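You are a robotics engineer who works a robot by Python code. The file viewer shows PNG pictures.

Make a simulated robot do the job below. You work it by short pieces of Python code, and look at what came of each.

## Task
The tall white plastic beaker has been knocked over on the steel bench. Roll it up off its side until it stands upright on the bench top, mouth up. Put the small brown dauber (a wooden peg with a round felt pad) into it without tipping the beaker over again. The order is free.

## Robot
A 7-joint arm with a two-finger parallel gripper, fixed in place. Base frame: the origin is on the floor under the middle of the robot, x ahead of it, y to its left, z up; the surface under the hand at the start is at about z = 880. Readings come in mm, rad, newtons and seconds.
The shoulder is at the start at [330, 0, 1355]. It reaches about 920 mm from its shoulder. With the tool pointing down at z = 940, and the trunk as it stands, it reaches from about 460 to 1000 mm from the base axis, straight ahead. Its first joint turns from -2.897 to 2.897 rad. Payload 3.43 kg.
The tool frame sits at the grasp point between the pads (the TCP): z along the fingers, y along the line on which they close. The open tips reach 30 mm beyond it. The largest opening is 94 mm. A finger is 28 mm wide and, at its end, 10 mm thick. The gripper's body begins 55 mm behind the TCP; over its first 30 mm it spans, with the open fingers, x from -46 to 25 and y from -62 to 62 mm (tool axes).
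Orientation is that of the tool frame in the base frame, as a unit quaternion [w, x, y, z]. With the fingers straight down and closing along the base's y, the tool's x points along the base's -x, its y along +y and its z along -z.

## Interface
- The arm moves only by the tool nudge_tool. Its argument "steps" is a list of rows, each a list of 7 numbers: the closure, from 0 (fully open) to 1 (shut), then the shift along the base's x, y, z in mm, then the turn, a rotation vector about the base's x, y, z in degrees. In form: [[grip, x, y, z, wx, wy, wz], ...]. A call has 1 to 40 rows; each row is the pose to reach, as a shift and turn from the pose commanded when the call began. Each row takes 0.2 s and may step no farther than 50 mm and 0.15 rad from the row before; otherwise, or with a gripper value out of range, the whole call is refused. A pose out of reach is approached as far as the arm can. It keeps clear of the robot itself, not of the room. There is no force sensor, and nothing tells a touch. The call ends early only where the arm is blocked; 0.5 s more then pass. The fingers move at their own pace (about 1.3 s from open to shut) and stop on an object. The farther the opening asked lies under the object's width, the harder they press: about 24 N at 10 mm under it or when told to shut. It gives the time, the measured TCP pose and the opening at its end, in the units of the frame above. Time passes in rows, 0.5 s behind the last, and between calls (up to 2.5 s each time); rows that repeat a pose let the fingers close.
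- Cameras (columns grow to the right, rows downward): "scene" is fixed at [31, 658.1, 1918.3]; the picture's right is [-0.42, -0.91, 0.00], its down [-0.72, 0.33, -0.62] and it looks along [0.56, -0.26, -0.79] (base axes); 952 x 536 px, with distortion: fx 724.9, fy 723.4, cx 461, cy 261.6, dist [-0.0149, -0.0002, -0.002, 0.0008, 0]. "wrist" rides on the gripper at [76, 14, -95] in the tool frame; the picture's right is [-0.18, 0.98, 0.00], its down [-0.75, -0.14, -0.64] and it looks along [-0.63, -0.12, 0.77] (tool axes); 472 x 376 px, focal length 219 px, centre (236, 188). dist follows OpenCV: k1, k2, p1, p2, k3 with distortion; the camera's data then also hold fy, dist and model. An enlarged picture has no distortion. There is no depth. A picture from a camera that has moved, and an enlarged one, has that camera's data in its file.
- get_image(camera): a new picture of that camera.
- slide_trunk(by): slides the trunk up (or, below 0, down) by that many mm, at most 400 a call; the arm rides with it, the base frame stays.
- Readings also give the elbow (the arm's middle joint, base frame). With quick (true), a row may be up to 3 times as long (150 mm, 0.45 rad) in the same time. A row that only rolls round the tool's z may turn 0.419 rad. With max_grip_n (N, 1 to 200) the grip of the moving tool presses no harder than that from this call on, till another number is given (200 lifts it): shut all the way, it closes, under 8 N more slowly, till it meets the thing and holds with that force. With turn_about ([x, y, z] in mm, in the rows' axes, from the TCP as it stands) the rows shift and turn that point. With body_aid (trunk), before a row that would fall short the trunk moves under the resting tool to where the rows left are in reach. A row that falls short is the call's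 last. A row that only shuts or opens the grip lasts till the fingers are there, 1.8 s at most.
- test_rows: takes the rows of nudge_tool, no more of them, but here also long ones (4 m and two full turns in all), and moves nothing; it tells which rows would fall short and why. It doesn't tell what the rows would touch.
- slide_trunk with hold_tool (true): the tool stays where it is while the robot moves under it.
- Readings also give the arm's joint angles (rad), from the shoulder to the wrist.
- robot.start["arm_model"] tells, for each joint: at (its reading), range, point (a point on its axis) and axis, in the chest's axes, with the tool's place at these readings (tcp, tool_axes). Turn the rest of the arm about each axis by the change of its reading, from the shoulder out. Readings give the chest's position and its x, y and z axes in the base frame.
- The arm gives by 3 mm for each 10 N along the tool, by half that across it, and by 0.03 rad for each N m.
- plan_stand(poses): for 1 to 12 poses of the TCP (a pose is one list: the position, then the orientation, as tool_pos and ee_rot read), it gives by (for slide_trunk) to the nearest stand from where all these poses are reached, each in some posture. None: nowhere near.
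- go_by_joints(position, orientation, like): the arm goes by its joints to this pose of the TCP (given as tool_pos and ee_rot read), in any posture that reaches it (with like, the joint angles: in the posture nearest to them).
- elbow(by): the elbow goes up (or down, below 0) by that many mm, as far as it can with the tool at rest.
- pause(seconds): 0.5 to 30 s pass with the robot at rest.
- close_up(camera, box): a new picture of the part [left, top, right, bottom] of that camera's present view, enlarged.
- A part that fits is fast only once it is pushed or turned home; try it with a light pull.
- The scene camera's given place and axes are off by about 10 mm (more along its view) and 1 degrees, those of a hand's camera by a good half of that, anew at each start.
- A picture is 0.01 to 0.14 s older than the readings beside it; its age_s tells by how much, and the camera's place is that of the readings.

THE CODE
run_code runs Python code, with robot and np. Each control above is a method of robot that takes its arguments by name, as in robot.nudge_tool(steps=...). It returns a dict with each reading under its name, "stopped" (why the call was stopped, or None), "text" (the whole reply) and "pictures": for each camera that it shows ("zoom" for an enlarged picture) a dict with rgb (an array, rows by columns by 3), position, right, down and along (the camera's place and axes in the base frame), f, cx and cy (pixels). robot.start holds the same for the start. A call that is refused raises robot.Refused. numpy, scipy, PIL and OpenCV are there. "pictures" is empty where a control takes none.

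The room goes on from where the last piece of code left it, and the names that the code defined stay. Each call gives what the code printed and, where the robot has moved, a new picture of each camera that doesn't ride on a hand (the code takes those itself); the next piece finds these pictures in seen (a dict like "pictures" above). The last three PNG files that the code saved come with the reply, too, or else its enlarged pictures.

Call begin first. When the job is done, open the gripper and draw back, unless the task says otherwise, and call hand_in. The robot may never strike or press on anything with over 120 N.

Request:
begin()

```text
The code runs in /workdir/runs/start0.
clock: 0.0
tool_pos: [444.4, 316.2, 1420.3]
ee_rot: [0.0, -0.001, 1.0, 0.0]
gripper_width: 93.8
joint angles: [-2.232, 1.897, 1.049, 1.868, -2.066, -1.936, 0.183]
elbow: [143.9, 291.9, 1494.1]
trunk travel left (down, up): [-550.0, 60.0]
chest position: [329.1, 0.8, 1355.5]
chest axes: [[1.0, 0.0, -0.0001], [0.0, 1.0, -0.0001], [0.0001, 0.0001, 1.0]]
at 0 s; pictures: scene
```

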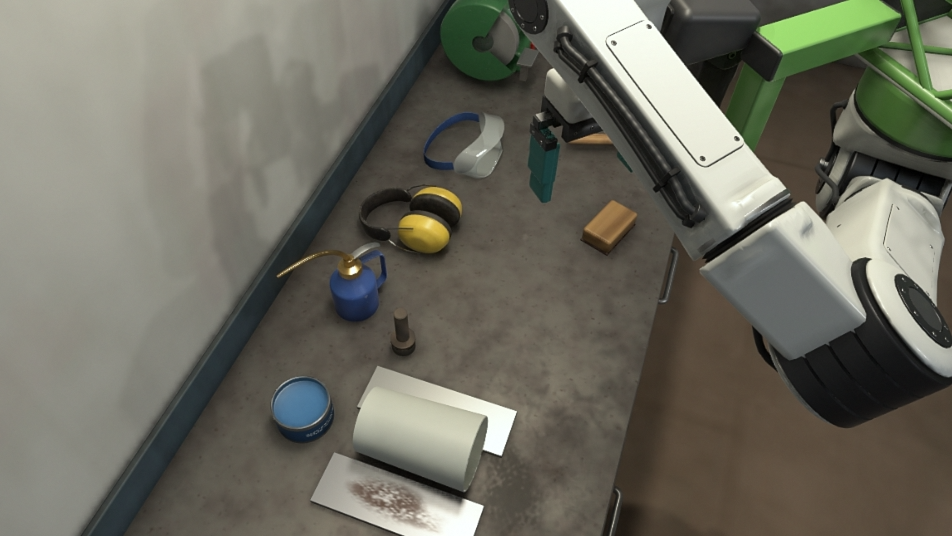

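```python
import numpy as np, cv2
from PIL import Image
print(robot.start.keys())
print(robot.start['arm_model'])
p=robot.start['pictures']['scene']
print({k:v for k,v in p.items() if k!='rgb'})
w=robot.get_image(camera='wrist')
print(w['text'])
Image.fromarray(w['pictures']['wrist']['rgb']).save('w.png')
z=robot.close_up(camera='scene',box=[260,290,560,536])
Image.fromarray(z['pictures']['zoom']['rgb']).save('z.png')
print({k:v for k,v in z['pictures']['zoom'].items() if k!='rgb'})
```

```text
dict_keys(['stopped', 'text', 'clock', 'tool_pos', 'ee_rot', 'gripper_width', 'joint angles', 'elbow', 'trunk travel left (down, up)', 'chest position', 'chest axes', 'pictures', 'arm_model'])
{'at': [-2.23263, 1.89735, 1.04947, 1.8668, -2.0663, -1.93557, 0.18291], 'range': [[-2.86234, 2.86234], [-1.15192, 2.16421], [-2.56563, 2.56563], [0.03491, 2.56563], [-2.86234, 2.86234], [-2.00713, 2.00713], [-3.00197, 3.00197]], 'point': [[-0.1, -0.2, 100.2], [-0.1, -0.2, 0.2], [-64.9, 83.0, 36.0], [-186.7, 292.3, 137.0], [-102.3, 341.5, 191.3], [114.9, 316.3, 271.3], [115.0, 316.4, 201.3]], 'axis': [[0.0001, 0.0001, -1.0], [0.7889, 0.6145, 0.0001], [-0.582, 0.7472, 0.3209], [0.2219, 0.5256, -0.8212], [0.9181, 0.1711, 0.3576], [0.1835, -0.983, -0.0007], [0.0008, 0.0008, -1.0]], 'slides': [False, False, False, False, False, False, False], 'tcp': [115.1, 316.5, 66.3], 'tool_axes': [[-1.0, -0.0015, -0.0008], [-0.0015, 1.0, 0.0008], [0.0008, 0.0008, -1.0]]}
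{'position': array([  31. ,  658.1, 1918.3]), 'right': array([-0.4162, -0.9093,  0.    ]), 'down': array([-0.7153,  0.3274, -0.6173]), 'along': array([ 0.5613, -0.257 , -0.7867]), 'f': 724.9, 'cx': 461.0, 'cy': 261.6, 'fy': 723.4, 'dist': array([-0.0149, -0.0002, -0.002 ,  0.0008,  0.    ]), 'model': 'radial', 'age_s': 0.108}
taken
{'position': array([  31. ,  658.1, 1918.3]), 'right': array([-0.4162, -0.9093,  0.    ]), 'down': array([-0.7153,  0.3274, -0.6173]), 'along': array([ 0.5613, -0.257 , -0.7867]), 'f': 1566.9, 'cx': 587.1, 'cy': -61.6, 'age_s': 0.108}
at 0 s; pictures: w.png, z.png
```

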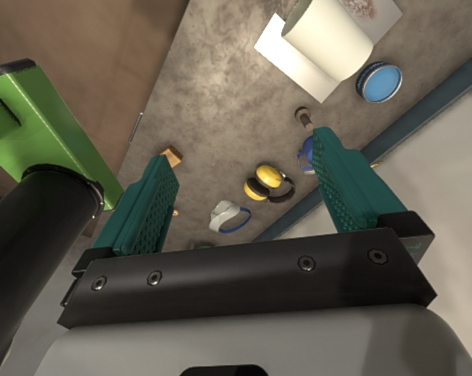

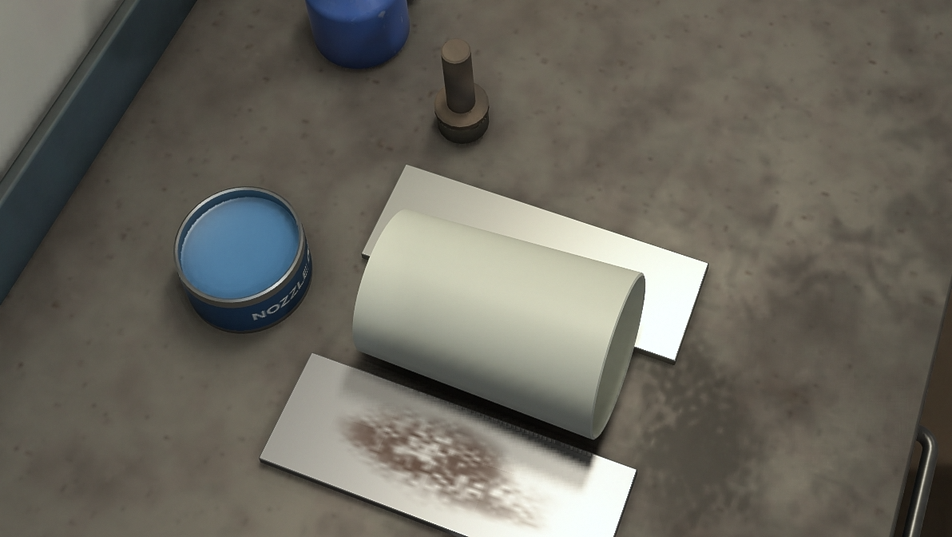

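```python
from scipy.spatial.transform import Rotation as Rot
def ray(p,u,v):
    if 'dist' in p and p.get('dist') is not None:
        K=np.array([[p['f'],0,p['cx']],[0,p.get('fy',p['f']),p['cy']],[0,0,1]])
        x,y=cv2.undistortPoints(np.array([[[u,v]]],float),K,np.array(p['dist'],float))[0,0]
    else:
        x=(u-p['cx'])/p['f'];y=(v-p['cy'])/p['f']
    d=np.array(p['along'])+x*np.array(p['right'])+y*np.array(p['down'])
    return np.array(p['position'],float),d/np.linalg.norm(d)
def onz(p,u,v,z):
    o,d=ray(p,u,v); return o+d*(z-o[2])/d[2]
def proj(p,X):
    X=np.atleast_2d(X)-np.array(p['position'])
    c=np.stack([X@p['right'],X@p['down'],X@p['along']],1)
    if 'dist' in p and p.get('dist') is not None:
        K=np.array([[p['f'],0,p['cx']],[0,p.get('fy',p['f']),p['cy']],[0,0,1]])
        return cv2.projectPoints(c,np.zeros(3),np.zeros(3),K,np.array(p['dist'],float))[0][:,0]
    return np.stack([p['cx']+p['f']*c[:,0]/c[:,2],p['cy']+p['f']*c[:,1]/c[:,2]],1)
def tri(rays):
    A=np.zeros((3,3));b=np.zeros(3)
    for o,d in rays:
        M=np.eye(3)-np.outer(d,d);A+=M;b+=M@o
    X=np.linalg.solve(A,b)
    return X,[np.linalg.norm((np.eye(3)-np.outer(d,d))@(X-o)) for o,d in rays]
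np.set_printoptions(precision=3,suppress=True)
Z=z['pictures']['zoom'];S=p;W=w['pictures']['wrist']
print({k:v for k,v in W.items() if k!='rgb'})
for n,(u,v,h) in dict(pl1a=(407,166,880),pl1b=(708,264,880),pl1c=(674,361,880),pl1d=(362,255,880),pl2a=(312,354,880),pl2b=(636,470,880),pl2d=(260,460,880),daub=(462,124,880),can=(247,280,880),
  mouthtop=(641,273,930),mouthbot=(597,438,930),basetop=(402,211,930),basebot=(356,345,930)).items():
    print(n,onz(Z,u,v,h))
for n,(u,v) in dict(edge1=(674,240),edge2=(603,530),wall1=(125,536),wall2=(440,50),oil=(357,303),brick=(608,235)).items(): print(n,onz(S,u,v,880))
print(tri([ray(Z,407,166),ray(W,321,102)]))
print(tri([ray(Z,708,264),ray(W,254,47)]))
print(tri([ray(Z,674,361),ray(W,276,13)]))
```

```text
{'position': array([ 370.4,  330.6, 1515.7]), 'right': array([0.184, 0.983, 0.001]), 'down': array([ 0.753, -0.141,  0.643]), 'along': array([ 0.632, -0.118, -0.766]), 'f': 219.4, 'cx': 236.0, 'cy': 188.0, 'age_s': 0.042}
pl1a [629.595 533.783 880.   ]
pl1b [462.841 364.046 880.   ]
pl1c [407.13  419.405 880.   ]
pl1d [573.899 589.5   880.   ]
pl2a [516.757 646.612 880.   ]
pl2b [349.571 476.42  880.   ]
pl2d [460.127 701.852 880.   ]
daub [646.626 482.25  880.   ]
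can [589.659 671.334 880.   ]
mouthtop [455.186 423.145 930.   ]
mouthbot [363.205 498.976 930.   ]
basetop [568.232 555.717 930.   ]
basebot [487.186 618.511 930.   ]
edge1 [652.871 -63.55  880.   ]
edge2 [248.34 337.86 880.  ]
wall1 [520.011 955.879 880.   ]
wall2 [1371.291   99.195  880.   ]
oil [763.624 522.134 880.   ]
brick [714.747  41.948 880.   ]
(array([629.926, 532.4  , 874.582]), [np.float64(2.5721842566980797), np.float64(2.5721842566984345)])
(array([460.958, 361.657, 878.315]), [np.float64(3.178345180707273), np.float64(3.1783451807073093)])
(array([404.312, 418.455, 882.385]), [np.float64(2.4403158645749055), np.float64(2.440315864574773)])
at 0 s; pictures: none, as the robot has not moved
```

```python
def q2R(q): return Rot.from_quat([q[1],q[2],q[3],q[0]])
def R2q(R):
    q=R.as_quat(); return [float(q[3]),float(q[0]),float(q[1]),float(q[2])]
st={'p':np.array(robot.start['tool_pos'],float),'R':q2R(robot.start['ee_rot']),'g':0.0,'last':robot.start}
def rows_for(poses,g=None):
    g=st['g'] if g is None else g
    return [[float(g)]+[float(x) for x in (P-st['p'])]+[float(x) for x in np.degrees((R*st['R'].inv()).as_rotvec())] for P,R in poses]
def interp(P,R,step=30,ang=0.1,P0=None,R0=None):
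    P0=st['p'] if P0 is None else P0; R0=st['R'] if R0 is None else R0
    P=np.array(P,float); rv=(R*R0.inv()).as_rotvec()
    n=max(1,int(np.ceil(max(np.linalg.norm(P-P0)/step,np.linalg.norm(rv)/ang))))
    return [(P0+(P-P0)*i/n,Rot.from_rotvec(rv*i/n)*R0) for i in range(1,n+1)]
def show(r):
    print('t',r['clock'],'pos',r['tool_pos'],'rot',r['ee_rot'],'w',r['gripper_width'],'q',r['joint angles'],'elbow',r['elbow'],'chest',r['chest position'],'stopped',r['stopped'])
def sync(r):
    st['p']=np.array(r['tool_pos'],float);st['R']=q2R(r['ee_rot']);st['last']=r
def run(poses,g=None,**kw):
    if g is not None: st['g']=g
    for i in range(0,len(poses),40):
        ch=poses[i:i+40]
        r=robot.nudge_tool(steps=rows_for(ch),**kw)
        st['last']=r
        e=np.linalg.norm(np.array(r['tool_pos'])-ch[-1][0]); ea=(q2R(r['ee_rot'])*ch[-1][1].inv()).magnitude()
        if r['stopped'] or e>8 or ea>0.06:
            print('OFF',e,ea,r['text']); sync(r); return r
        st['p']=np.array(ch[-1][0],float);st['R']=ch[-1][1]
    show(r);print('err',round(e,2),round(ea,4));return r
def move(P,R=None,step=30,ang=0.1,g=None,**kw):
    return run(interp(P,st['R'] if R is None else R,step,ang),g,**kw)
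def test(poses):
    r=robot.test_rows(steps=rows_for(poses));print(r['text']);return r
Rdown=q2R([0,0,1,0])
def yaw(d): return Rot.from_euler('z',d,degrees=True)*Rdown
def wpic(name,box=None):
    r=robot.close_up(camera='wrist',box=box or [0,0,472,376]); P=r['pictures']['zoom']
    Image.fromarray(P['rgb']).save(name+'.png'); pics[name]=P; return P
def spic(name,box):
    r=robot.close_up(camera='scene',box=box); P=r['pictures']['zoom']
    Image.fromarray(P['rgb']).save(name+'.png'); pics[name]=P; return P
pics={}
test(interp([370,410,1170],yaw(47)))
```

```text
every row is in reach
at 0 s; pictures: scene
```

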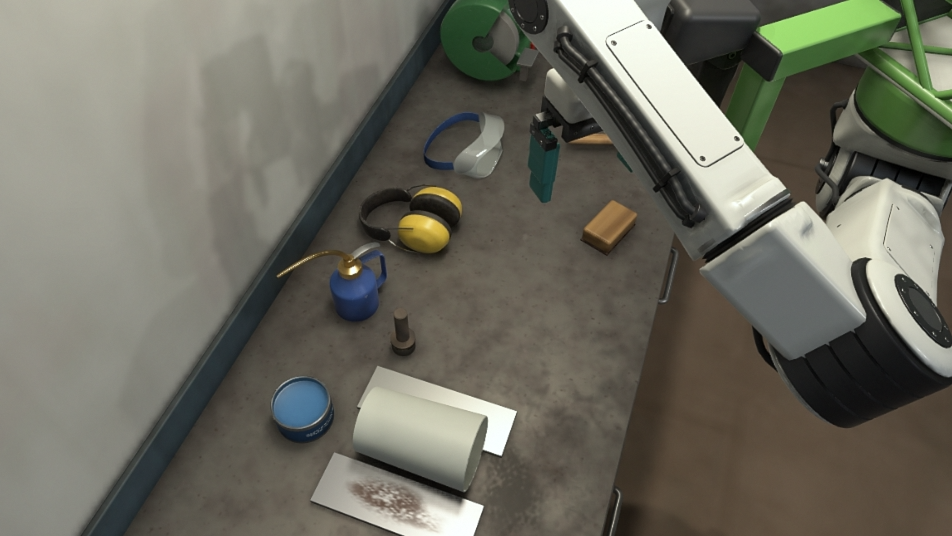

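```python
r=move([370,410,1170],yaw(47))
P=wpic('w1');print(P['rgb'].shape,{k:v for k,v in P.items() if k!='rgb'})
```

```text
t 2.6 pos [370.4, 410.3, 1169.9] rot [0.001, -0.398, 0.917, 0.0] w 93.8 q [-2.438, 1.623, 1.557, 1.911, -1.625, -1.562, -0.293] elbow [71.4, 268.3, 1374.8] chest [329.1, 0.8, 1355.4] stopped None
err 0.51 0.0024
(376, 472, 3) {'position': array([ 309.2,  364.7, 1265.1]), 'right': array([-0.594,  0.805, -0.001]), 'down': array([0.614, 0.454, 0.646]), 'along': array([ 0.52 ,  0.383, -0.764]), 'f': 219.4, 'cx': 236.0, 'cy': 188.0, 'age_s': 0.054}
at 3 s; pictures: scene, w1.png
```

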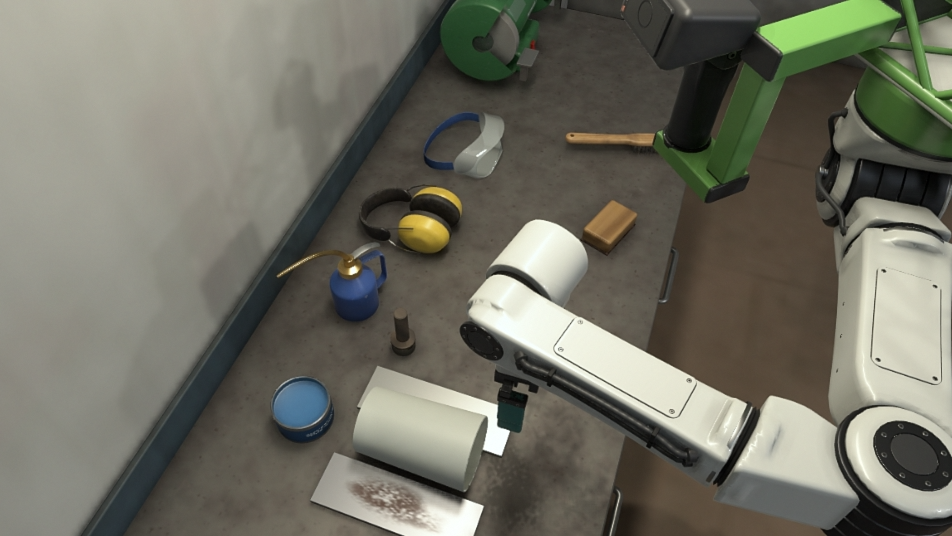

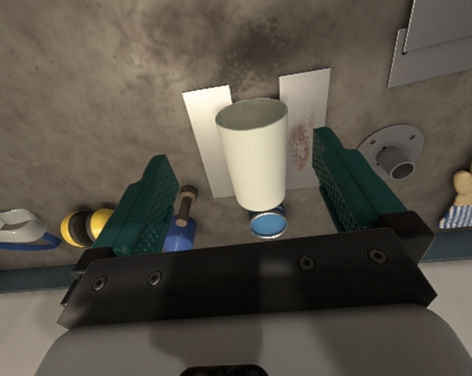

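```python
P=wpic('w1z',[160,55,360,245]);print(P['rgb'].shape,{k:v for k,v in P.items() if k!='rgb'})
r=move([350,400,1030],yaw(47))
P=wpic('w2')
P=wpic('w2z',[130,60,380,260]);print(P['rgb'].shape,{k:v for k,v in P.items() if k!='rgb'})
```

```text
(376, 472, 3) {'position': array([ 309.2,  364.7, 1265.1]), 'right': array([-0.594,  0.805, -0.001]), 'down': array([0.614, 0.454, 0.646]), 'along': array([ 0.52 ,  0.383, -0.764]), 'f': 434.2, 'cx': 188.5, 'cy': 263.2, 'age_s': 0.054}
t 4.2 pos [349.5, 400.6, 1030.4] rot [0.002, -0.398, 0.917, -0.001] w 93.8 q [-2.487, 1.44, 1.796, 1.895, -1.374, -1.4, -0.258] elbow [62.2, 252.4, 1298.8] chest [329.1, 0.8, 1355.5] stopped None
err 0.88 0.0047
(376, 472, 3) {'position': array([ 288.6,  353.4, 1126. ]), 'right': array([-0.592,  0.806, -0.001]), 'down': array([0.616, 0.454, 0.644]), 'along': array([ 0.52 ,  0.38 , -0.765]), 'f': 412.4, 'cx': 200.3, 'cy': 240.6, 'age_s': 0.028}
at 4 s; pictures: scene, w1z.png, w2.png, w2z.png
```

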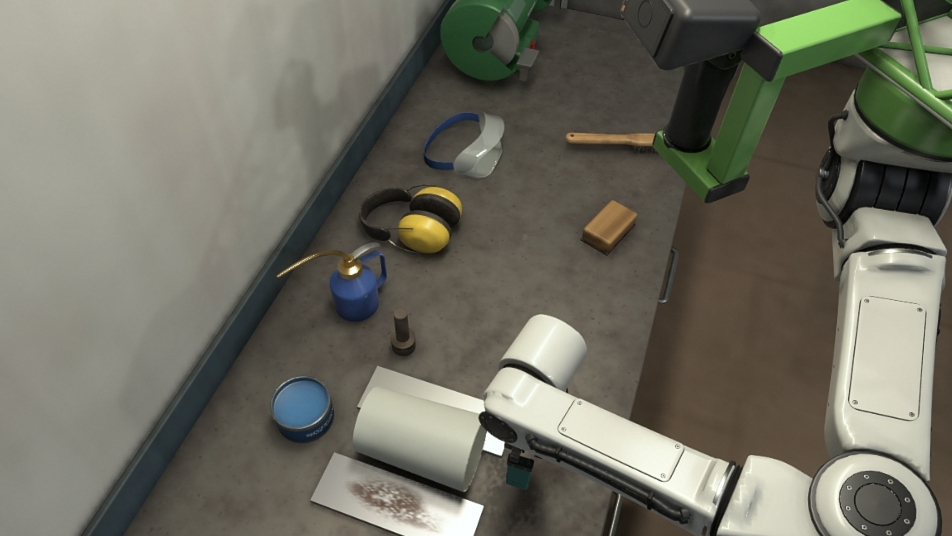

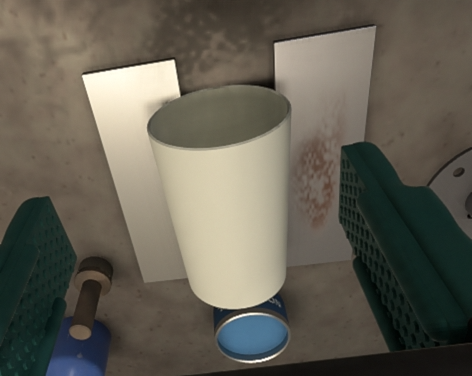

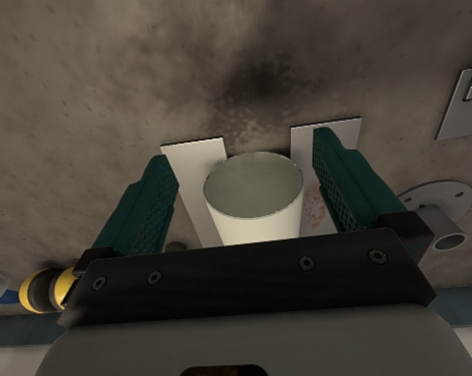

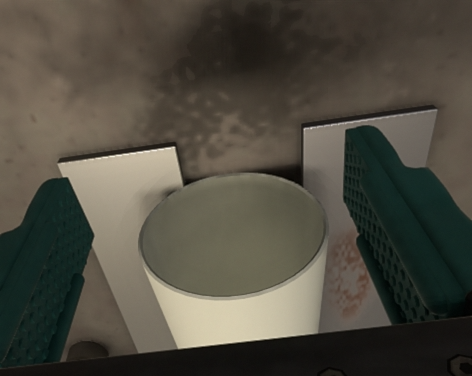

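```python
def big(name,k=2,src=None):
    im=(src or pics[name])['rgb']; Image.fromarray(im).resize((im.shape[1]*k,im.shape[0]*k),Image.BICUBIC).save(name+'_b.png')
big('w1z');big('w2z')
P=spic('s2',[330,360,530,510]);print({k:v for k,v in P.items() if k!='rgb'})
```

```text
{'position': array([  31. ,  658.1, 1918.3]), 'right': array([-0.416, -0.909,  0.   ]), 'down': array([-0.715,  0.327, -0.617]), 'along': array([ 0.561, -0.257, -0.787]), 'f': 2569.6, 'cx': 586.5, 'cy': -350.0, 'age_s': 0.061}
at 4 s; pictures: w1z_b.png, w2z_b.png, s2.png
```

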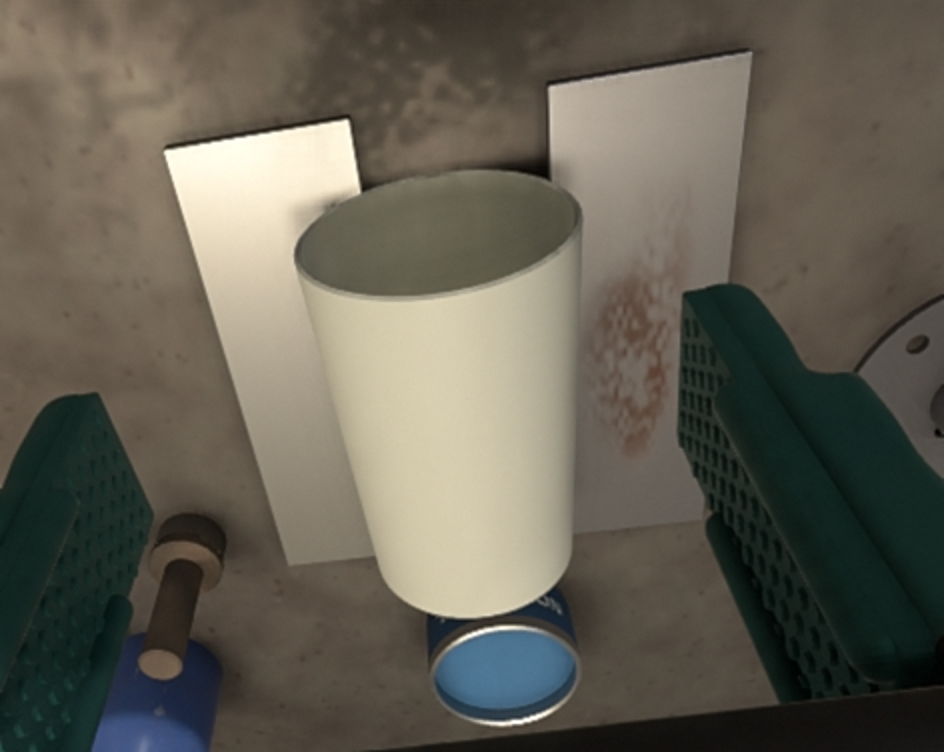

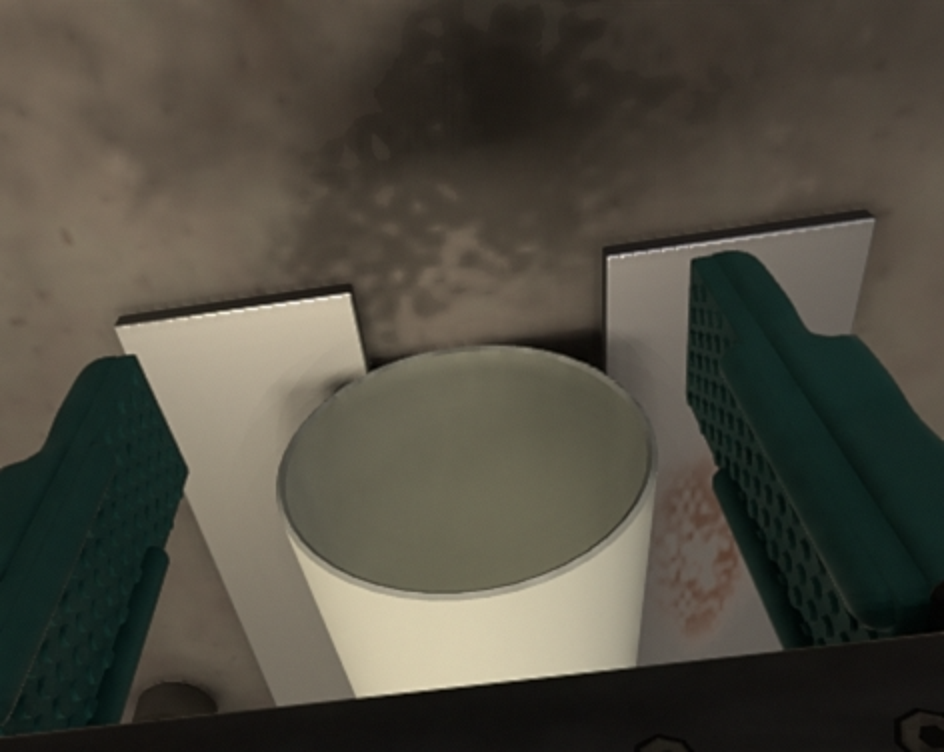

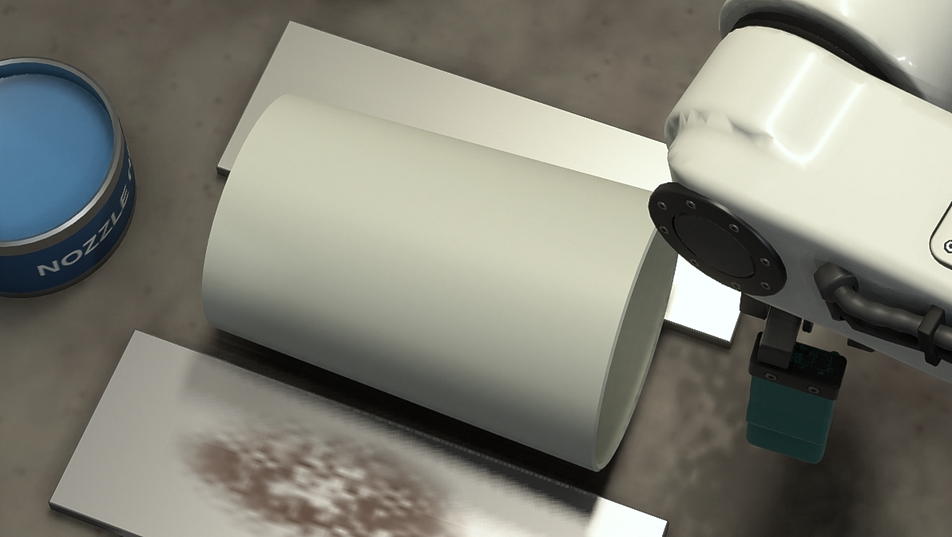

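```python
from scipy.optimize import least_squares
def scaled(P,k):
    Q=dict(P);Q['f']=P['f']*k;Q['cx']=(P['cx']+.5)*k-.5;Q['cy']=(P['cy']+.5)*k-.5;return Q
V={'Z':(Z,'s'),'s2':(pics['s2'],'s'),'W':(W,'w'),'a':(scaled(pics['w1z'],2),'w'),'b':(scaled(pics['w2z'],2),'w')}
def corr(P,e):
    Q=dict(P);M=np.stack([P['right'],P['down'],P['along']],1)
    U,_,Vt=np.linalg.svd(M);M=U@Vt
    Q['position']=np.array(P['position'])+M@e[3:6]
    M=M@Rot.from_rotvec(np.radians(e[:3])).as_matrix()
    Q['right'],Q['down'],Q['along']=M.T;return Q
pts={'p1a':{'Z':(407,166),'a':(289,565),'W':(321,102),'s2':(290,21)},
'p1b':{'Z':(708,264),'a':(165,152),'b':(116,326),'W':(254,47)},
'p1c':{'Z':(674,359),'a':(349,121),'b':(350,293),'W':(276,13),'s2':(730,341)},
'p2b':{'Z':(636,470),'a':(550,86),'b':(607,256),'s2':(666,521)},
'p2c':{'a':(751,53),'b':(874,219)},
'dtop':{'Z':(456,52),'a':(160,663)}}
rim={'a':[(295,260),(310,284),(340,295),(390,301),(450,296),(500,282),(550,255),(582,218),(570,192),(540,175),(490,169),(400,179),(350,198),(310,228)],
'b':[(277,485),(290,530),(330,568),(390,594),(450,600),(520,590),(580,565),(630,520),(657,455),(640,405),(600,369),(550,351),(490,345),(420,354),(360,378),(300,425)],
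's2':[(597,471),(595,420),(609,345),(629,280),(649,232),(625,420),(655,345)],'Z':[(641,272),(645,290)]}
base={'a':[(385,578),(410,603),(450,615),(490,617),(530,603),(560,580),(571,552)],'s2':[(283,95),(250,130),(225,185),(207,250),(203,295),(212,325)]}
def circ(c,ax,r,n=720):
    u=np.cross(ax,[0,0,1.]) if abs(ax[2])<0.9 else np.cross(ax,[1.,0,0]);u/=np.linalg.norm(u);v=np.cross(ax,u);t=np.linspace(0,2*np.pi,n)
    return c+r*(np.outer(np.cos(t),u)+np.outer(np.sin(t),v))
def dcurve(C,q):
    out=[]
    for x in np.array(q,float):
        A=C[:-1];B=C[1:];d=B-A;t=np.clip(((x-A)*d).sum(1)/((d*d).sum(1)+1e-12),0,1);D=x-(A+t[:,None]*d);i=np.argmin((D*D).sum(1))
        out.append(np.sign(d[i,0]*D[i,1]-d[i,1]*D[i,0])*np.linalg.norm(D[i]))
    return np.array(out)
names=list(pts)
def axv(az,el): return np.array([np.cos(az)*np.cos(el),np.sin(az)*np.cos(el),np.sin(el)])
def res(x):
    es,ew=x[:6],x[6:12];C={k:corr(P,es if t=='s' else ew) for k,(P,t) in V.items()}
    r=list(es/[.6,.6,.6,6,6,10])+list(ew/[.35,.35,.35,3,3,4])
    c=x[12:15];ax=axv(x[15],x[16]);R1,R2,L=x[17:20]
    X=x[20:].reshape(-1,3)
    for n,Xi in zip(names,X):
        for k,uv in pts[n].items(): r+=list((proj(C[k],Xi)[0]-uv)/1.5)
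    r+=list((X[:5,2]-X[:5,2].mean())/0.3)
    for k,q in rim.items(): r+=list(dcurve(proj(C[k],circ(c,ax,R1)),q)/1.5)
    for k,q in base.items(): r+=list(dcurve(proj(C[k],circ(c+L*ax,ax,R2)),q)/1.5)
    return np.array(r)
x0=np.r_[np.zeros(12),409,461,935,np.radians(47),0,55,50,170,np.array([tri([ray(V[k][0],*uv) for k,uv in pts[n].items()])[0] for n in names]).ravel()]
f=least_squares(res,x0,x_scale='jac');x=f.x
print('rms',np.sqrt((f.fun**2).mean()));sd=np.sqrt(np.diag(np.linalg.inv(f.jac.T@f.jac)))
print('es',x[:6],'ew',x[6:12]);print('mouth',x[12:15],sd[12:15],'az,el',np.degrees(x[15:17]),'R1 R2 L',x[17:20],sd[17:20])
for n,Xi in zip(names,x[20:].reshape(-1,3)):print(n,Xi)
ax=axv(x[15],x[16]);print('base',x[12:15]+ax*x[19]); print('bottoms',x[14]-x[17],x[14]+ax[2]*x[19]-x[18])
```

```text
rms 0.730362837134994
es [  0.082   0.116  -0.246   4.884   4.046 -13.901] ew [ 0.498 -0.448 -0.334  2.91   0.475  1.373]
mouth [399.345 457.687 929.968] [2.244 1.947 3.437] az,el [45.879 -2.715] R1 R2 L [ 55.969  50.339 171.434] [0.287 0.454 0.843]
p1a [622.426 529.601 880.762]
p1b [455.031 358.218 880.806]
p1c [398.504 413.874 880.847]
p2b [339.836 471.598 880.783]
p2c [283.802 527.396 880.803]
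dtop [644.159 474.796 971.482]
base [518.559 580.618 921.846]
bottoms 873.9988211104508 871.5070443138162
at 4 s; pictures: none, as the robot has not moved
```

```python
AM=robot.start['arm_model'];q0=np.array(AM['at']);JP=np.array(AM['point']);JA=np.array(AM['axis']);JA/=np.linalg.norm(JA,axis=1)[:,None];RG=np.array(AM['range'])
T0=np.array(AM['tcp']);R0=Rot.from_matrix(np.array(AM['tool_axes']).T)
def fk(q,chest=(329.1,0.8,1355.5)):
    M=np.eye(3);t=np.zeros(3);P=[]
    for i in range(7):
        P.append(M@JP[i]+t+chest)
        Ri=Rot.from_rotvec(JA[i]*(q[i]-q0[i])).as_matrix()
        t=t+M@(JP[i]-Ri@JP[i]);M=M@Ri
    return M@T0+t+chest,Rot.from_matrix(M)*R0,np.array(P)
print(fk(st['last']['joint angles'])[0])
for q4 in [1.9,2.2,2.4,2.56]:
    q=q0.copy();q[3]=q4;P=fk(q)[2];print(q4,np.linalg.norm(P[5]-P[1]))
zz=np.array([0,0,1.])
a=axv(np.radians(45.9),0);s=np.cross(zz,a)
def AS(X): return np.array([X@a,X@s,X[2]])
def XY(A,S_,z_): return A*a+S_*s+z_*zz
def Rtool(pitch,side=1,az=a):
    zt=az*np.cos(np.radians(pitch))-zz*np.sin(np.radians(pitch));xt=side*np.cross(zz,az)
    return Rot.from_matrix(np.stack([xt,np.cross(zt,xt),zt],1))
print('mouth',AS(x[12:15]),'base',AS(x[12:15]+ax*x[19]))
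for n,Xi in zip(names,x[20:].reshape(-1,3)):print(n,AS(Xi))
for side in (1,-1):
    pre=XY(540,32,992)
    ps=interp(pre,Rtool(4,side),step=60,ang=0.2)
    ps+=interp(XY(615,32,985),Rtool(4,side),P0=pre,R0=Rtool(4,side))
    def rollpose(A,S_,th):
        t=np.radians(th);return XY(A-162*np.cos(t)+110*np.sin(t),S_,875+162*np.sin(t)+110*np.cos(t)),Rtool(4+th,side)
    for A,S_,th in [(777,32,15),(777,32,30),(777,32,45),(700,32,45),(620,32,45),(545,32,45),(545,32,60),(545,-30,65),(545,-100,70),(545,-170,75),(545,-170,88)]: ps.append(rollpose(A,S_,th))
    print(side,len(ps));test(ps)
```

```text
[ 349.303  401.029 1031.587]
1.9 423.11693724259476
2.2 335.3554290972338
2.4 272.98061928743994
2.56 221.57964965990172
mouth [606.586  31.73  929.968] base [777.828  31.669 921.846]
p1a [813.475 -78.424 880.762]
p1b [573.908 -77.481 880.806]
p1c [574.537   1.844 880.847]
p2b [575.163  84.146 880.783]
p2c [576.239 163.216 880.803]
dtop [ 789.241 -132.171  971.482]
1 25
would fall short: row 21 (row 21: the arm would meet the robot's body; short by 39.0 mm and 0.209 rad; another posture of the arm reaches the last pose; with body_aid the robot looks for a place from which the rows are in reach)
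-1 25
every row is in reach
at 4 s; pictures: scene
```

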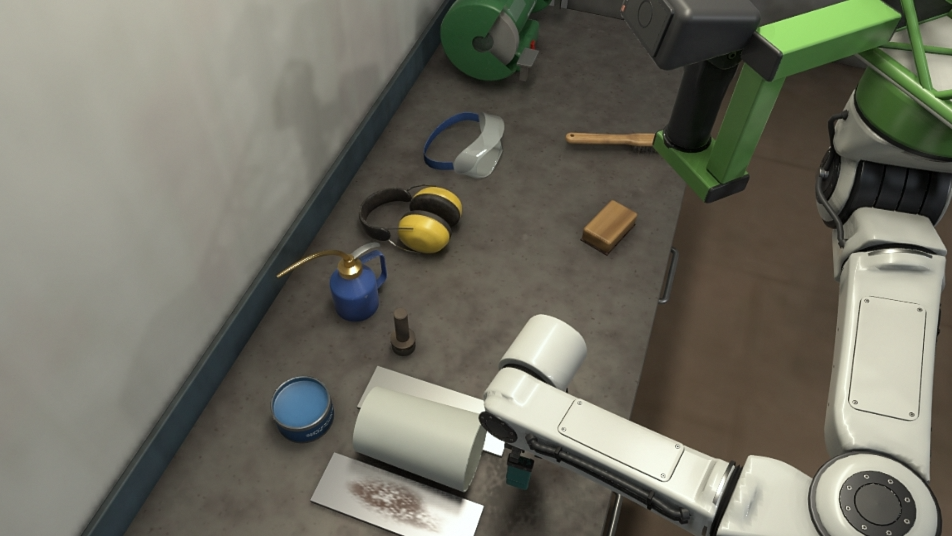

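```python
r=move(XY(525,32,1080),Rtool(70,-1),step=25,ang=0.1)
wpic('w3')
r=move(XY(525,32,1050),Rtool(40,-1),step=25,ang=0.08)
wpic('w4')
print(fk(r['joint angles'])[2])
```

```text
t 7.8 pos [343.1, 400.3, 1080.2] rot [-0.163, 0.912, -0.37, 0.066] w 93.8 q [-2.747, 1.269, 1.597, 2.101, -1.248, -1.349, -1.712] elbow [18.9, 169.6, 1243.0] chest [329.0, 0.7, 1355.3] stopped None
err 1.26 0.0047
t 11.1 pos [341.7, 399.1, 1050.2] rot [-0.391, 0.841, -0.34, 0.157] w 93.8 q [-2.852, 1.585, 2.039, 2.192, -0.855, -0.358, -2.115] elbow [-16.5, 138.2, 1340.2] chest [329.1, 0.6, 1353.5] stopped None
err 0.73 0.0041
[[ 329.       0.6   1455.7  ]
 [ 329.008    0.596 1355.7  ]
 [ 222.293   32.411 1357.352]
 [ -17.222  138.713 1344.112]
 [  39.085  221.96  1295.205]
 [ 234.056  286.871 1185.734]
 [ 271.087  325.524 1140.627]]
at 11 s; pictures: scene, w3.png, w4.png
```

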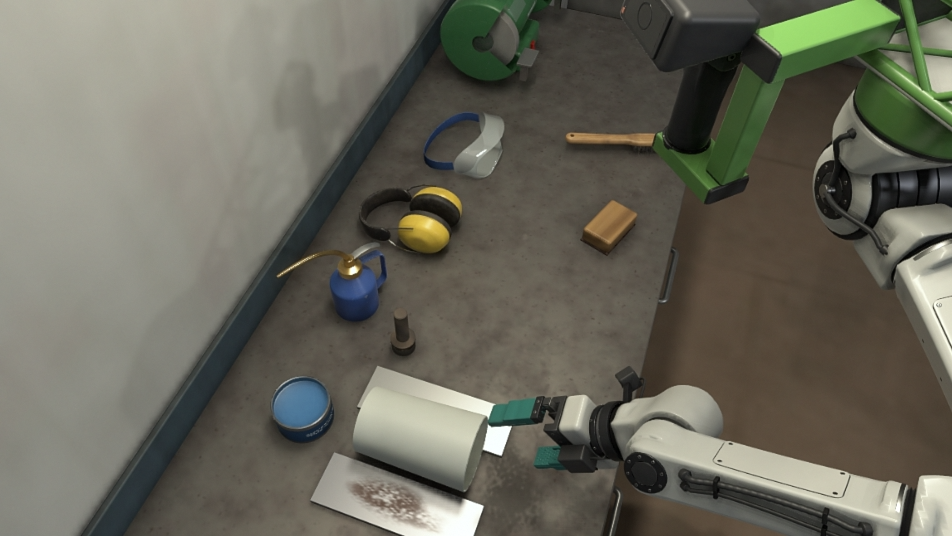

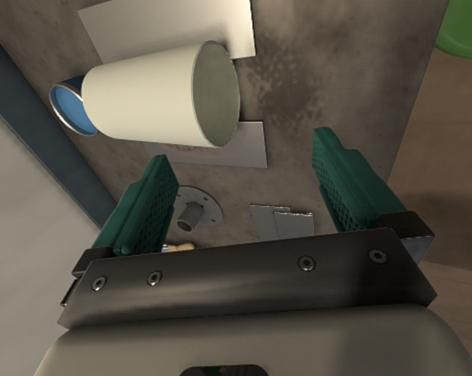

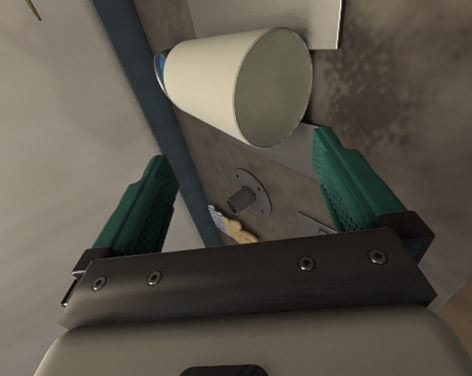

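```python
wpic('w4z',[145,0,355,167]);big('w4z');big('w3')
ps=interp(XY(525,32,1020),Rtool(4,-1),step=25,ang=0.08)
t=test(ps)
if 'every row' in t['text']:
    r=run(ps);print(fk(r['joint angles'])[2])
    wpic('w5');big('w5')
```

```text
would fall short: row 3, 4, 5, 6, 7, 8 (row 3: the arm would meet the robot's body; short by 4.0 mm and 0.07 rad; another posture of the arm reaches the last pose; with body_aid the robot looks for a place from which the rows are in reach)
at 11 s; pictures: scene, w4z.png, w4z_b.png, w3_b.png
```

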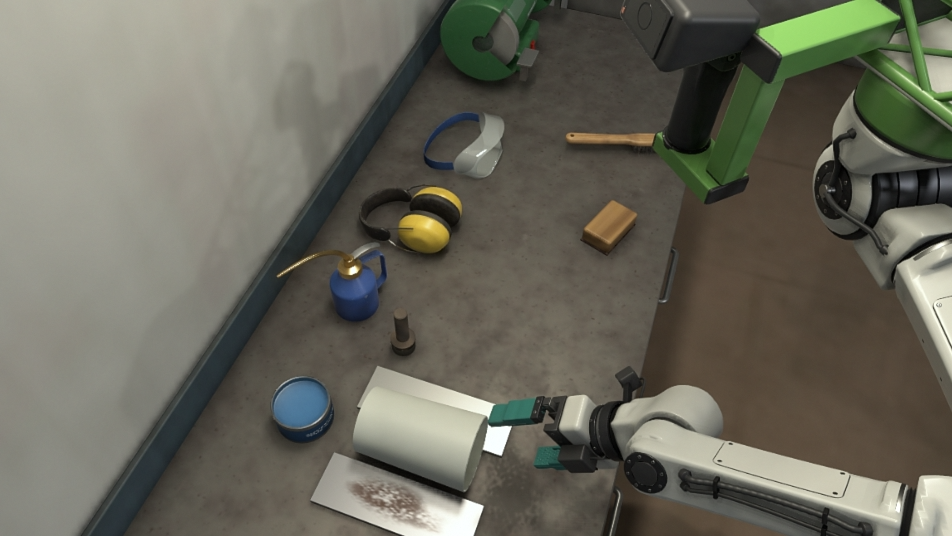

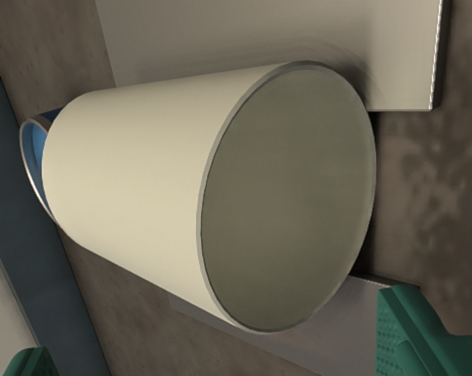

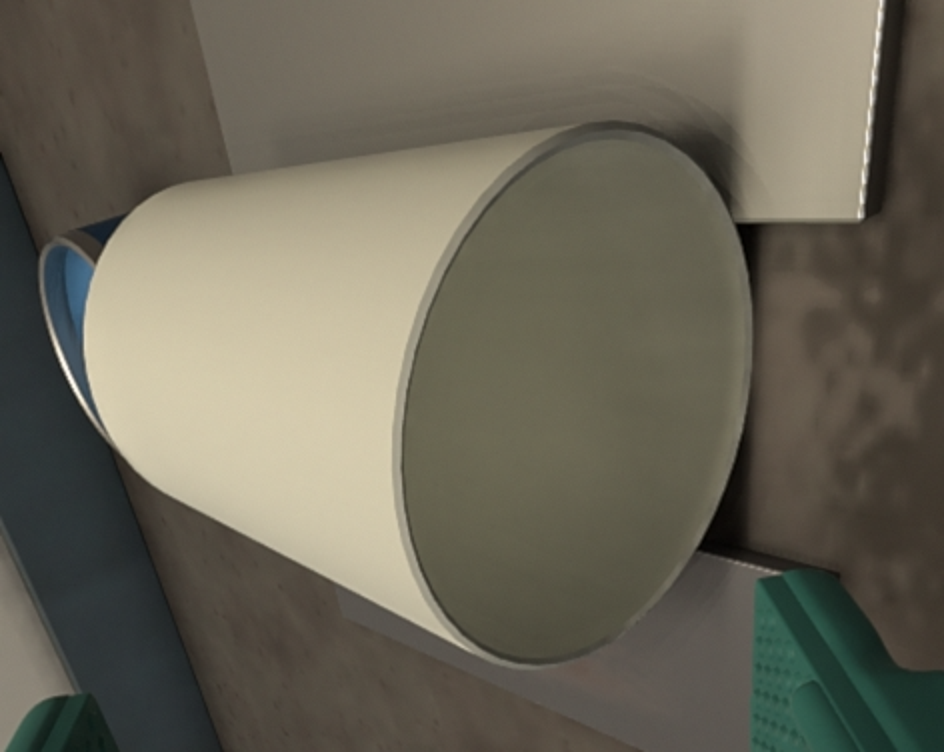

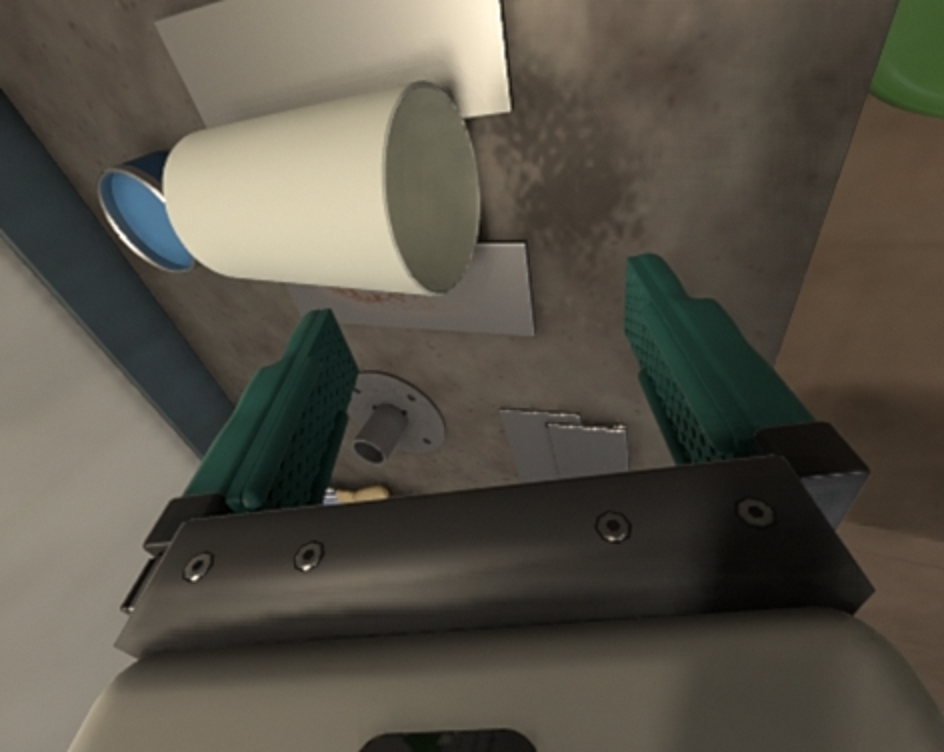

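```python
V['c']=(scaled(pics['w4z'],2),'w');V['d']=(scaled(pics['w3'],2),'w')
pts['p1c'].update(c=(861,219),d=(509,111));pts['p2b'].update(d=(525,243));pts['p2c'].update(d=(533,335));pts['p1a'].update(d=(156,22))
rim['c']=[(393,450),(399,380),(418,305),(450,235),(500,175),(560,130),(615,120),(670,140),(720,195),(748,280),(751,360),(738,450),(700,550),(650,612),(590,655),(535,668),(480,655),(430,605),(402,530)]
rim['d']=[(383,190),(388,125),(402,92),(420,82),(450,100),(473,150),(480,210),(468,265),(440,294),(412,280),(392,240)]
base['c']=[(175,186),(140,202),(110,238),(91,285),(84,340),(90,390),(108,437),(135,472)]
base['d']=[(190,132),(170,153),(163,185),(170,225),(195,258),(225,275)]
f=least_squares(res,x,x_scale='jac');x=f.x
print('rms',np.sqrt((f.fun**2).mean()));sd=np.sqrt(np.diag(np.linalg.inv(f.jac.T@f.jac)))
print('es',x[:6],'ew',x[6:12]);print('mouth',x[12:15],AS(x[12:15]),sd[12:15],'az,el',np.degrees(x[15:17]),'R1 R2 L',x[17:20],sd[17:20])
for n,Xi in zip(names,x[20:].reshape(-1,3)):print(n,AS(Xi))
ax=axv(x[15],x[16]);print('base',AS(x[12:15]+ax*x[19])); print('bottoms',x[14]-x[17],x[14]+ax[2]*x[19]-x[18])
def ik(P,R,qs,chest=(329.1,0.8,1355.5),w=0.0):
    def rr(q):
        p_,R_,_=fk(q,chest);return np.r_[p_-P,200*(R_*R.inv()).as_rotvec(),w*(q-qs)]
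    f=least_squares(rr,np.clip(qs,RG[:,0]+1e-3,RG[:,1]-1e-3),bounds=(RG[:,0],RG[:,1]),max_nfev=60)
    return f.x,np.linalg.norm(f.fun[:6])
rng=np.random.default_rng(0)
for side in (1,-1):
    sol=[]
    for i in range(40):
        q,e=ik(XY(615,32,985),Rtool(4,side),rng.uniform(RG[:,0],RG[:,1]))
        if e<0.5: sol.append(q)
    print('side',side)
    for q in sorted(sol,key=lambda q:q[0]): print(q,fk(q)[2][3].round())
```

```text
rms 0.9099046726121333
es [  0.43    0.011   0.083  12.339   2.37  -23.222] ew [ 0.067 -0.428 -0.112 -2.158  1.995 -7.921]
mouth [400.511 452.737 937.656] [603.843  27.448 937.656] [0.211 0.367 0.604] az,el [45.618 -2.052] R1 R2 L [ 56.403  51.696 171.155] [0.218 0.312 0.714]
p1a [812.064 -84.505 888.531]
p1b [570.824 -81.969 888.536]
p1c [571.711  -2.013 888.658]
p2b [572.622  80.268 888.469]
p2c [574.006 159.799 888.509]
dtop [ 786.184 -137.182  981.141]
base [774.886  26.607 931.528]
bottoms 881.2531162041632 879.8323002964224
side 1
[-2.861  1.027  2.109  1.729 -0.725  0.294  1.404] [  42.  117. 1147.]
[-2.858  1.03   2.112  1.727 -0.736  0.298  1.413] [  42.  118. 1148.]
[-2.781  1.106  2.2    1.689 -1.009  0.419  1.615] [  39.  143. 1170.]
[-2.658  1.271  2.37   2.068  1.317 -0.644 -0.743] [  34.  185. 1220.]
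[-2.399  1.455  2.559  2.063  1.241 -0.993 -0.869] [  74.  263. 1282.]
[-0.844 -0.235 -0.719  2.067  1.85   0.788 -0.532] [272. -27. 988.]
[-0.289 -0.49  -0.995  2.069  1.809  0.43  -0.675] [ 170.  -14. 1019.]
[-0.21   0.488 -2.128  1.681 -1.093 -1.518 -2.994] [ 476.   64. 1019.]
[-0.19  -0.504 -0.991  1.696 -2.181 -0.393 -2.908] [ 165.    1. 1021.]
[-0.126 -0.571 -0.954  1.725 -2.389 -0.304 -2.753] [ 144.    8. 1032.]
[-0.096 -0.667 -0.976  2.064  1.901  0.178 -0.869] [ 114.   11. 1051.]
[-0.056 -0.659 -0.892  1.802 -2.81  -0.183 -2.392] [ 119.   18. 1048.]
[ 0.243 -0.991 -1.074  1.762 -0.536  0.235  1.245] [  45.  105. 1137.]
[ 0.324 -1.07  -0.984  1.704 -0.894  0.362  1.534] [  40.  131. 1159.]
[ 0.347 -1.146 -0.865  2.069  1.332 -0.44  -0.657] [  30.  139. 1181.]
[ 0.351 -1.15  -0.862  2.069  1.332 -0.446 -0.66 ] [  30.  140. 1182.]
[ 0.39   0.242 -2.279  2.059  1.97   1.212 -0.375] [400.   2. 990.]
[ 2.378  0.254  2.366  2.067  1.844  0.757 -0.543] [262. -27. 990.]
[ 2.619  0.343  2.222  2.068  1.823  0.63  -0.59 ] [225. -25. 999.]
[ 2.848 -0.637  1.142  2.036  2.204  1.681 -0.134] [ 518.   94. 1048.]
side -1
[-2.862  1.077  2.231  2.068  1.322 -0.331  2.544] [  34.  116. 1160.]
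[-2.862  1.077  2.231  2.068  1.322 -0.331  2.544] [  34.  116. 1160.]
[-2.715 -0.234  0.836  2.059  1.965  1.199  2.761] [397.   1. 989.]
[-2.449 -0.146  0.563  1.659 -1.433 -1.086  0.004] [359.   2. 984.]
[-2.183 -0.128  0.34   1.658 -1.467 -1.041 -0.003] [346.  -2. 983.]
[-1.297 -0.131 -0.426  1.657 -1.563 -0.919 -0.011] [310.  -9. 983.]
[-1.04  -0.153 -0.637  1.657 -1.602 -0.872 -0.01 ] [296. -11. 984.]
[-1.028 -0.154 -0.646  1.657 -1.604 -0.87  -0.01 ] [296. -11. 984.]
[-0.675 -0.281 -0.834  2.067  1.836  0.717  2.585] [250. -27. 992.]
[-0.592  0.955 -2.066  1.994  2.507  1.979 -2.983] [ 553.  191. 1127.]
[-0.402 -0.41  -0.969  2.069  1.812  0.538  2.516] [ 199.  -21. 1007.]
[-0.358 -0.366 -1.018  1.668 -1.901 -0.572  0.069] [ 211.   -9. 1002.]
[-0.321 -0.391 -1.019  1.672 -1.944 -0.539  0.089] [ 202.   -8. 1005.]
[-0.215  0.561 -2.002  2.042  2.151  1.6    2.955] [ 502.   73. 1033.]
[-0.163 -0.531 -0.978  1.706 -2.258 -0.357  0.288] [ 156.    4. 1025.]
[-0.136 -0.628 -0.989  2.066  1.854  0.238  2.34 ] [ 126.    4. 1043.]
[-0.052 -0.664 -0.888  1.81  -2.846 -0.175  0.783] [ 118.   19. 1049.]
[-0.018 -0.725 -0.863  1.933  2.843 -0.07   1.338] [ 101.   25. 1062.]
[ 0.021  0.386 -2.062  2.052  2.046  1.399  2.849] [ 453.   31. 1005.]
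[ 0.1    0.344 -2.098  2.054  2.023  1.348  2.825] [ 439.   22. 1000.]
[ 0.133 -0.906 -1.097  1.997  0.654  0.014 -3.002] [  55.   71. 1113.]
[ 0.134 -0.906 -1.098  1.996  0.647  0.015 -2.996] [  55.   71. 1113.]
[ 0.153 -0.915 -1.128  1.923  0.249  0.078 -2.618] [  53.   77. 1116.]
[ 0.155 -0.916 -1.128  1.917  0.22   0.083 -2.591] [  53.   78. 1117.]
[ 0.23  -0.978 -1.087  1.777 -0.455  0.213 -1.967] [  46.  101. 1134.]
[ 0.293 -1.04  -1.019  1.721 -0.778  0.313 -1.696] [  42.  121. 1151.]
[ 0.346 -1.145 -0.866  2.069  1.332 -0.437  2.486] [  30.  139. 1180.]
[ 0.35  -1.097 -0.953  1.693 -0.979  0.403 -1.547] [  39.  139. 1167.]
[ 0.424  0.183 -2.372  1.66  -1.386 -1.148  0.015] [377.   8. 986.]
[ 0.586  0.158 -2.494  1.659 -1.417 -1.108  0.007] [366.   4. 985.]
[ 0.602  0.156 -2.507  1.659 -1.419 -1.104  0.007] [365.   3. 984.]
[ 0.666  0.148 -2.557  1.658 -1.429 -1.091  0.004] [361.   2. 984.]
[ 0.756  0.182 -2.565  2.061  1.935  1.109  2.726] [370. -10. 985.]
[ 2.716 -0.72   0.931  1.709 -0.855 -1.758  0.309] [ 524.  122. 1062.]
[ 2.788 -0.637  0.969  1.697 -0.945 -1.676  0.244] [ 509.  100. 1045.]
[ 2.858 -0.626  1.142  2.037  2.196  1.669  3.   ] [ 516.   91. 1046.]
at 11 s; pictures: none, as the robot has not moved
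```

```python
a=axv(np.radians(45.6),0);s=np.cross(zz,a)
def Rtool(pitch,side=-1,az=None):
    az=a if az is None else az
    zt=az*np.cos(np.radians(pitch))-zz*np.sin(np.radians(pitch));xt=side*np.cross(zz,az)
    return Rot.from_matrix(np.stack([xt,np.cross(zt,xt),zt],1))
print(AS(x[12:15]))
r=st['last'];Rm=q2R(r['ee_rot']);pm=np.array(r['tool_pos'])
tips=np.array([[13,-46.9,30],[-13,-46.9,30],[13,46.9,30],[-13,46.9,30]])
for e in (np.zeros(6),x[6:12]):
    print(proj(corr(scaled(pics['w4'],2),e),pm+Rm.apply(tips)))
def rollpose(A,S_,th,side=-1):
    t=np.radians(th);return XY(A-162*np.cos(t)+110*np.sin(t),S_,881+162*np.sin(t)+110*np.cos(t)),Rtool(4+th,side)
for A0,z0 in [(555,995),(540,995)]:
    pre=XY(A0,29,z0)
    ps=interp(pre,Rtool(4),step=25,ang=0.08)
    ps+=interp(XY(615,29,990),Rtool(4),P0=pre,R0=Rtool(4))
    n0=len(ps)
    for A,S_,th in [(777,29,15),(777,29,30),(777,29,45),(700,29,45),(620,29,50),(545,29,55),(545,29,60),(545,-30,65),(545,-100,70),(545,-170,75),(545,-170,88)]: ps.append(rollpose(A,S_,th))
    print(n0,len(ps));test(ps)
```

```text
[603.691  30.609 937.656]
[[336.238 310.878]
 [363.554 371.72 ]
 [632.863 261.289]
 [629.236 332.254]]
[[353.396 308.943]
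 [377.862 367.041]
 [634.428 262.107]
 [631.111 329.582]]
11 22
would fall short: row 3, 4, 5, 6, 7, 8, 9, 10, 11, 12 (row 3: the arm would meet the robot's body; short by 4.0 mm and 0.035 rad; another posture of the arm reaches the last pose; with body_aid the robot looks for a place from which the rows are in reach)
11 22
would fall short: row 3, 4, 5, 6, 7, 8, 9, 10, 11, 12 (row 3: the arm would meet the robot's body; short by 7.0 mm and 0.07 rad; another posture of the arm reaches the last pose; with body_aid the robot looks for a place from which the rows are in reach)
at 11 s; pictures: scene
```

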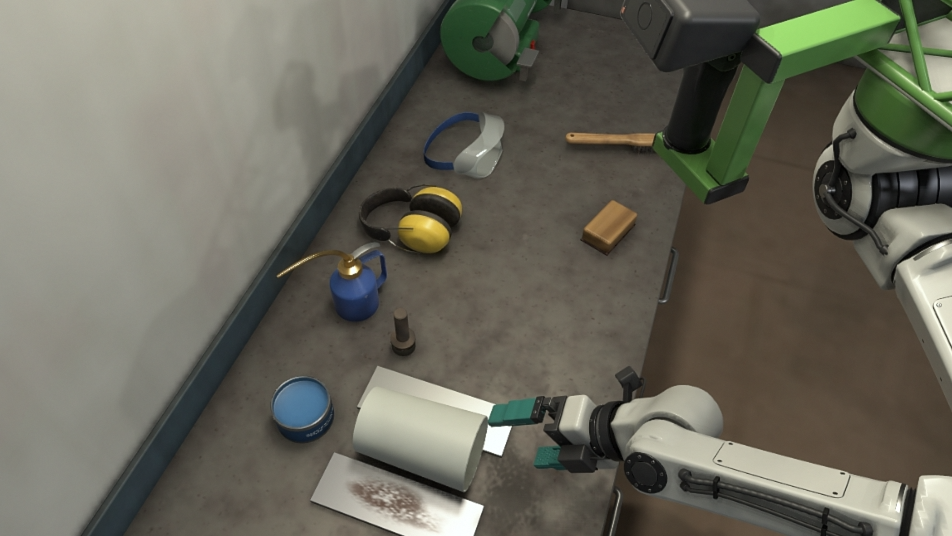

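```python
r=move(XY(530,30,1090),Rtool(50,-1),step=25,ang=0.08)
Rc=st['R']
ps=[(st['p'].copy(),Rc*Rot.from_rotvec([0,0,t])) for t in np.linspace(0,np.pi,25)[1:]]
q=np.array(r['joint angles']);q2=q.copy();q2[6]+=0.3;print((fk(q)[1].inv()*fk(q2)[1]).as_rotvec())
t=test(ps[:23])
```

```text
t 12.2 pos [350.2, 400.2, 1089.8] rot [-0.316, 0.871, -0.353, 0.126] w 93.8 q [-2.698, 1.847, 2.032, 2.211, -1.086, -0.398, -2.182] elbow [17.7, 185.5, 1439.8] chest [328.6, 0.0, 1353.9] stopped None
err 1.0 0.0079
[-0.  -0.   0.3]
every row is in reach
at 12 s; pictures: scene
```

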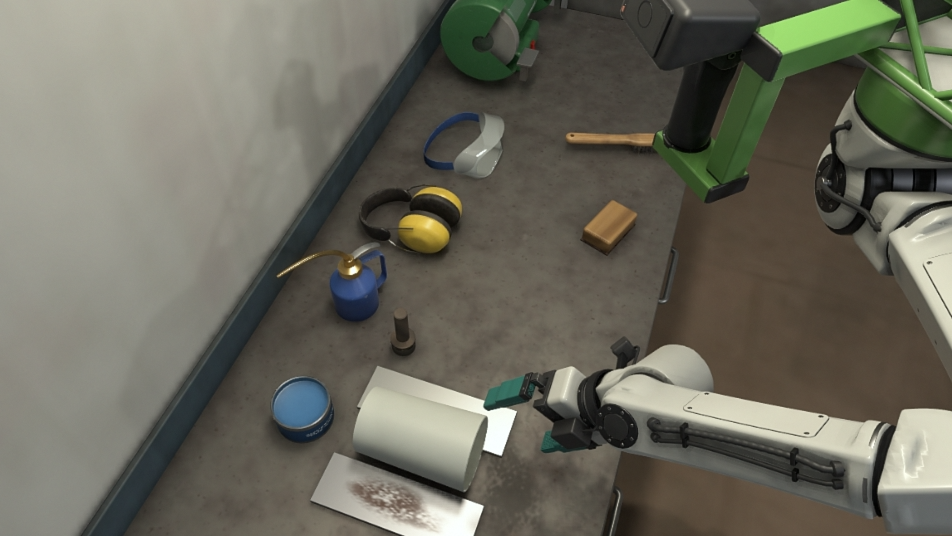

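```python
r=run(ps[:12]);wpic('w6');r=run(ps[12:]);wpic('w7')
print((st['R']*Rtool(50,1).inv()).magnitude())
for A0,z0 in [(555,995)]:
    pre=XY(A0,29,z0)
    ps=interp(pre,Rtool(4,1),step=25,ang=0.08)
    ps+=interp(XY(615,29,990),Rtool(4,1),P0=pre,R0=Rtool(4,1))
    n0=len(ps)
    for A,S_,th in [(777,29,15),(777,29,30),(777,29,45),(700,29,45),(620,29,50),(545,29,55),(545,29,60),(545,-30,65),(545,-100,70),(545,-170,75),(545,-170,88)]: ps.append(rollpose(A,S_,th,1))
    print(n0,len(ps));test(ps)
```

```text
t 15.1 pos [350.0, 400.4, 1089.7] rot [0.316, -0.365, 0.866, 0.133] w 93.8 q [-2.492, 2.093, 2.194, 2.302, -0.485, -0.291, -1.442] elbow [85.6, 224.5, 1523.8] chest [328.6, 0.0, 1354.1] stopped None
err 1.01 0.0023
t 18.0 pos [350.1, 399.8, 1089.6] rot [0.13, 0.357, 0.869, 0.317] w 93.8 q [-2.492, 2.094, 2.194, 2.302, -0.489, -0.286, 0.134] elbow [85.3, 224.6, 1523.6] chest [330.2, 0.9, 1355.0] stopped None
err 0.83 0.0047
2.0770370905276122e-16
14 25
would fall short: row 19 (row 19: the arm would meet the robot's body; short by 31.0 mm and 0.035 rad; another posture of the arm reaches the last pose; with body_aid the robot looks for a place from which the rows are in reach)
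at 18 s; pictures: scene, w6.png, w7.png
```

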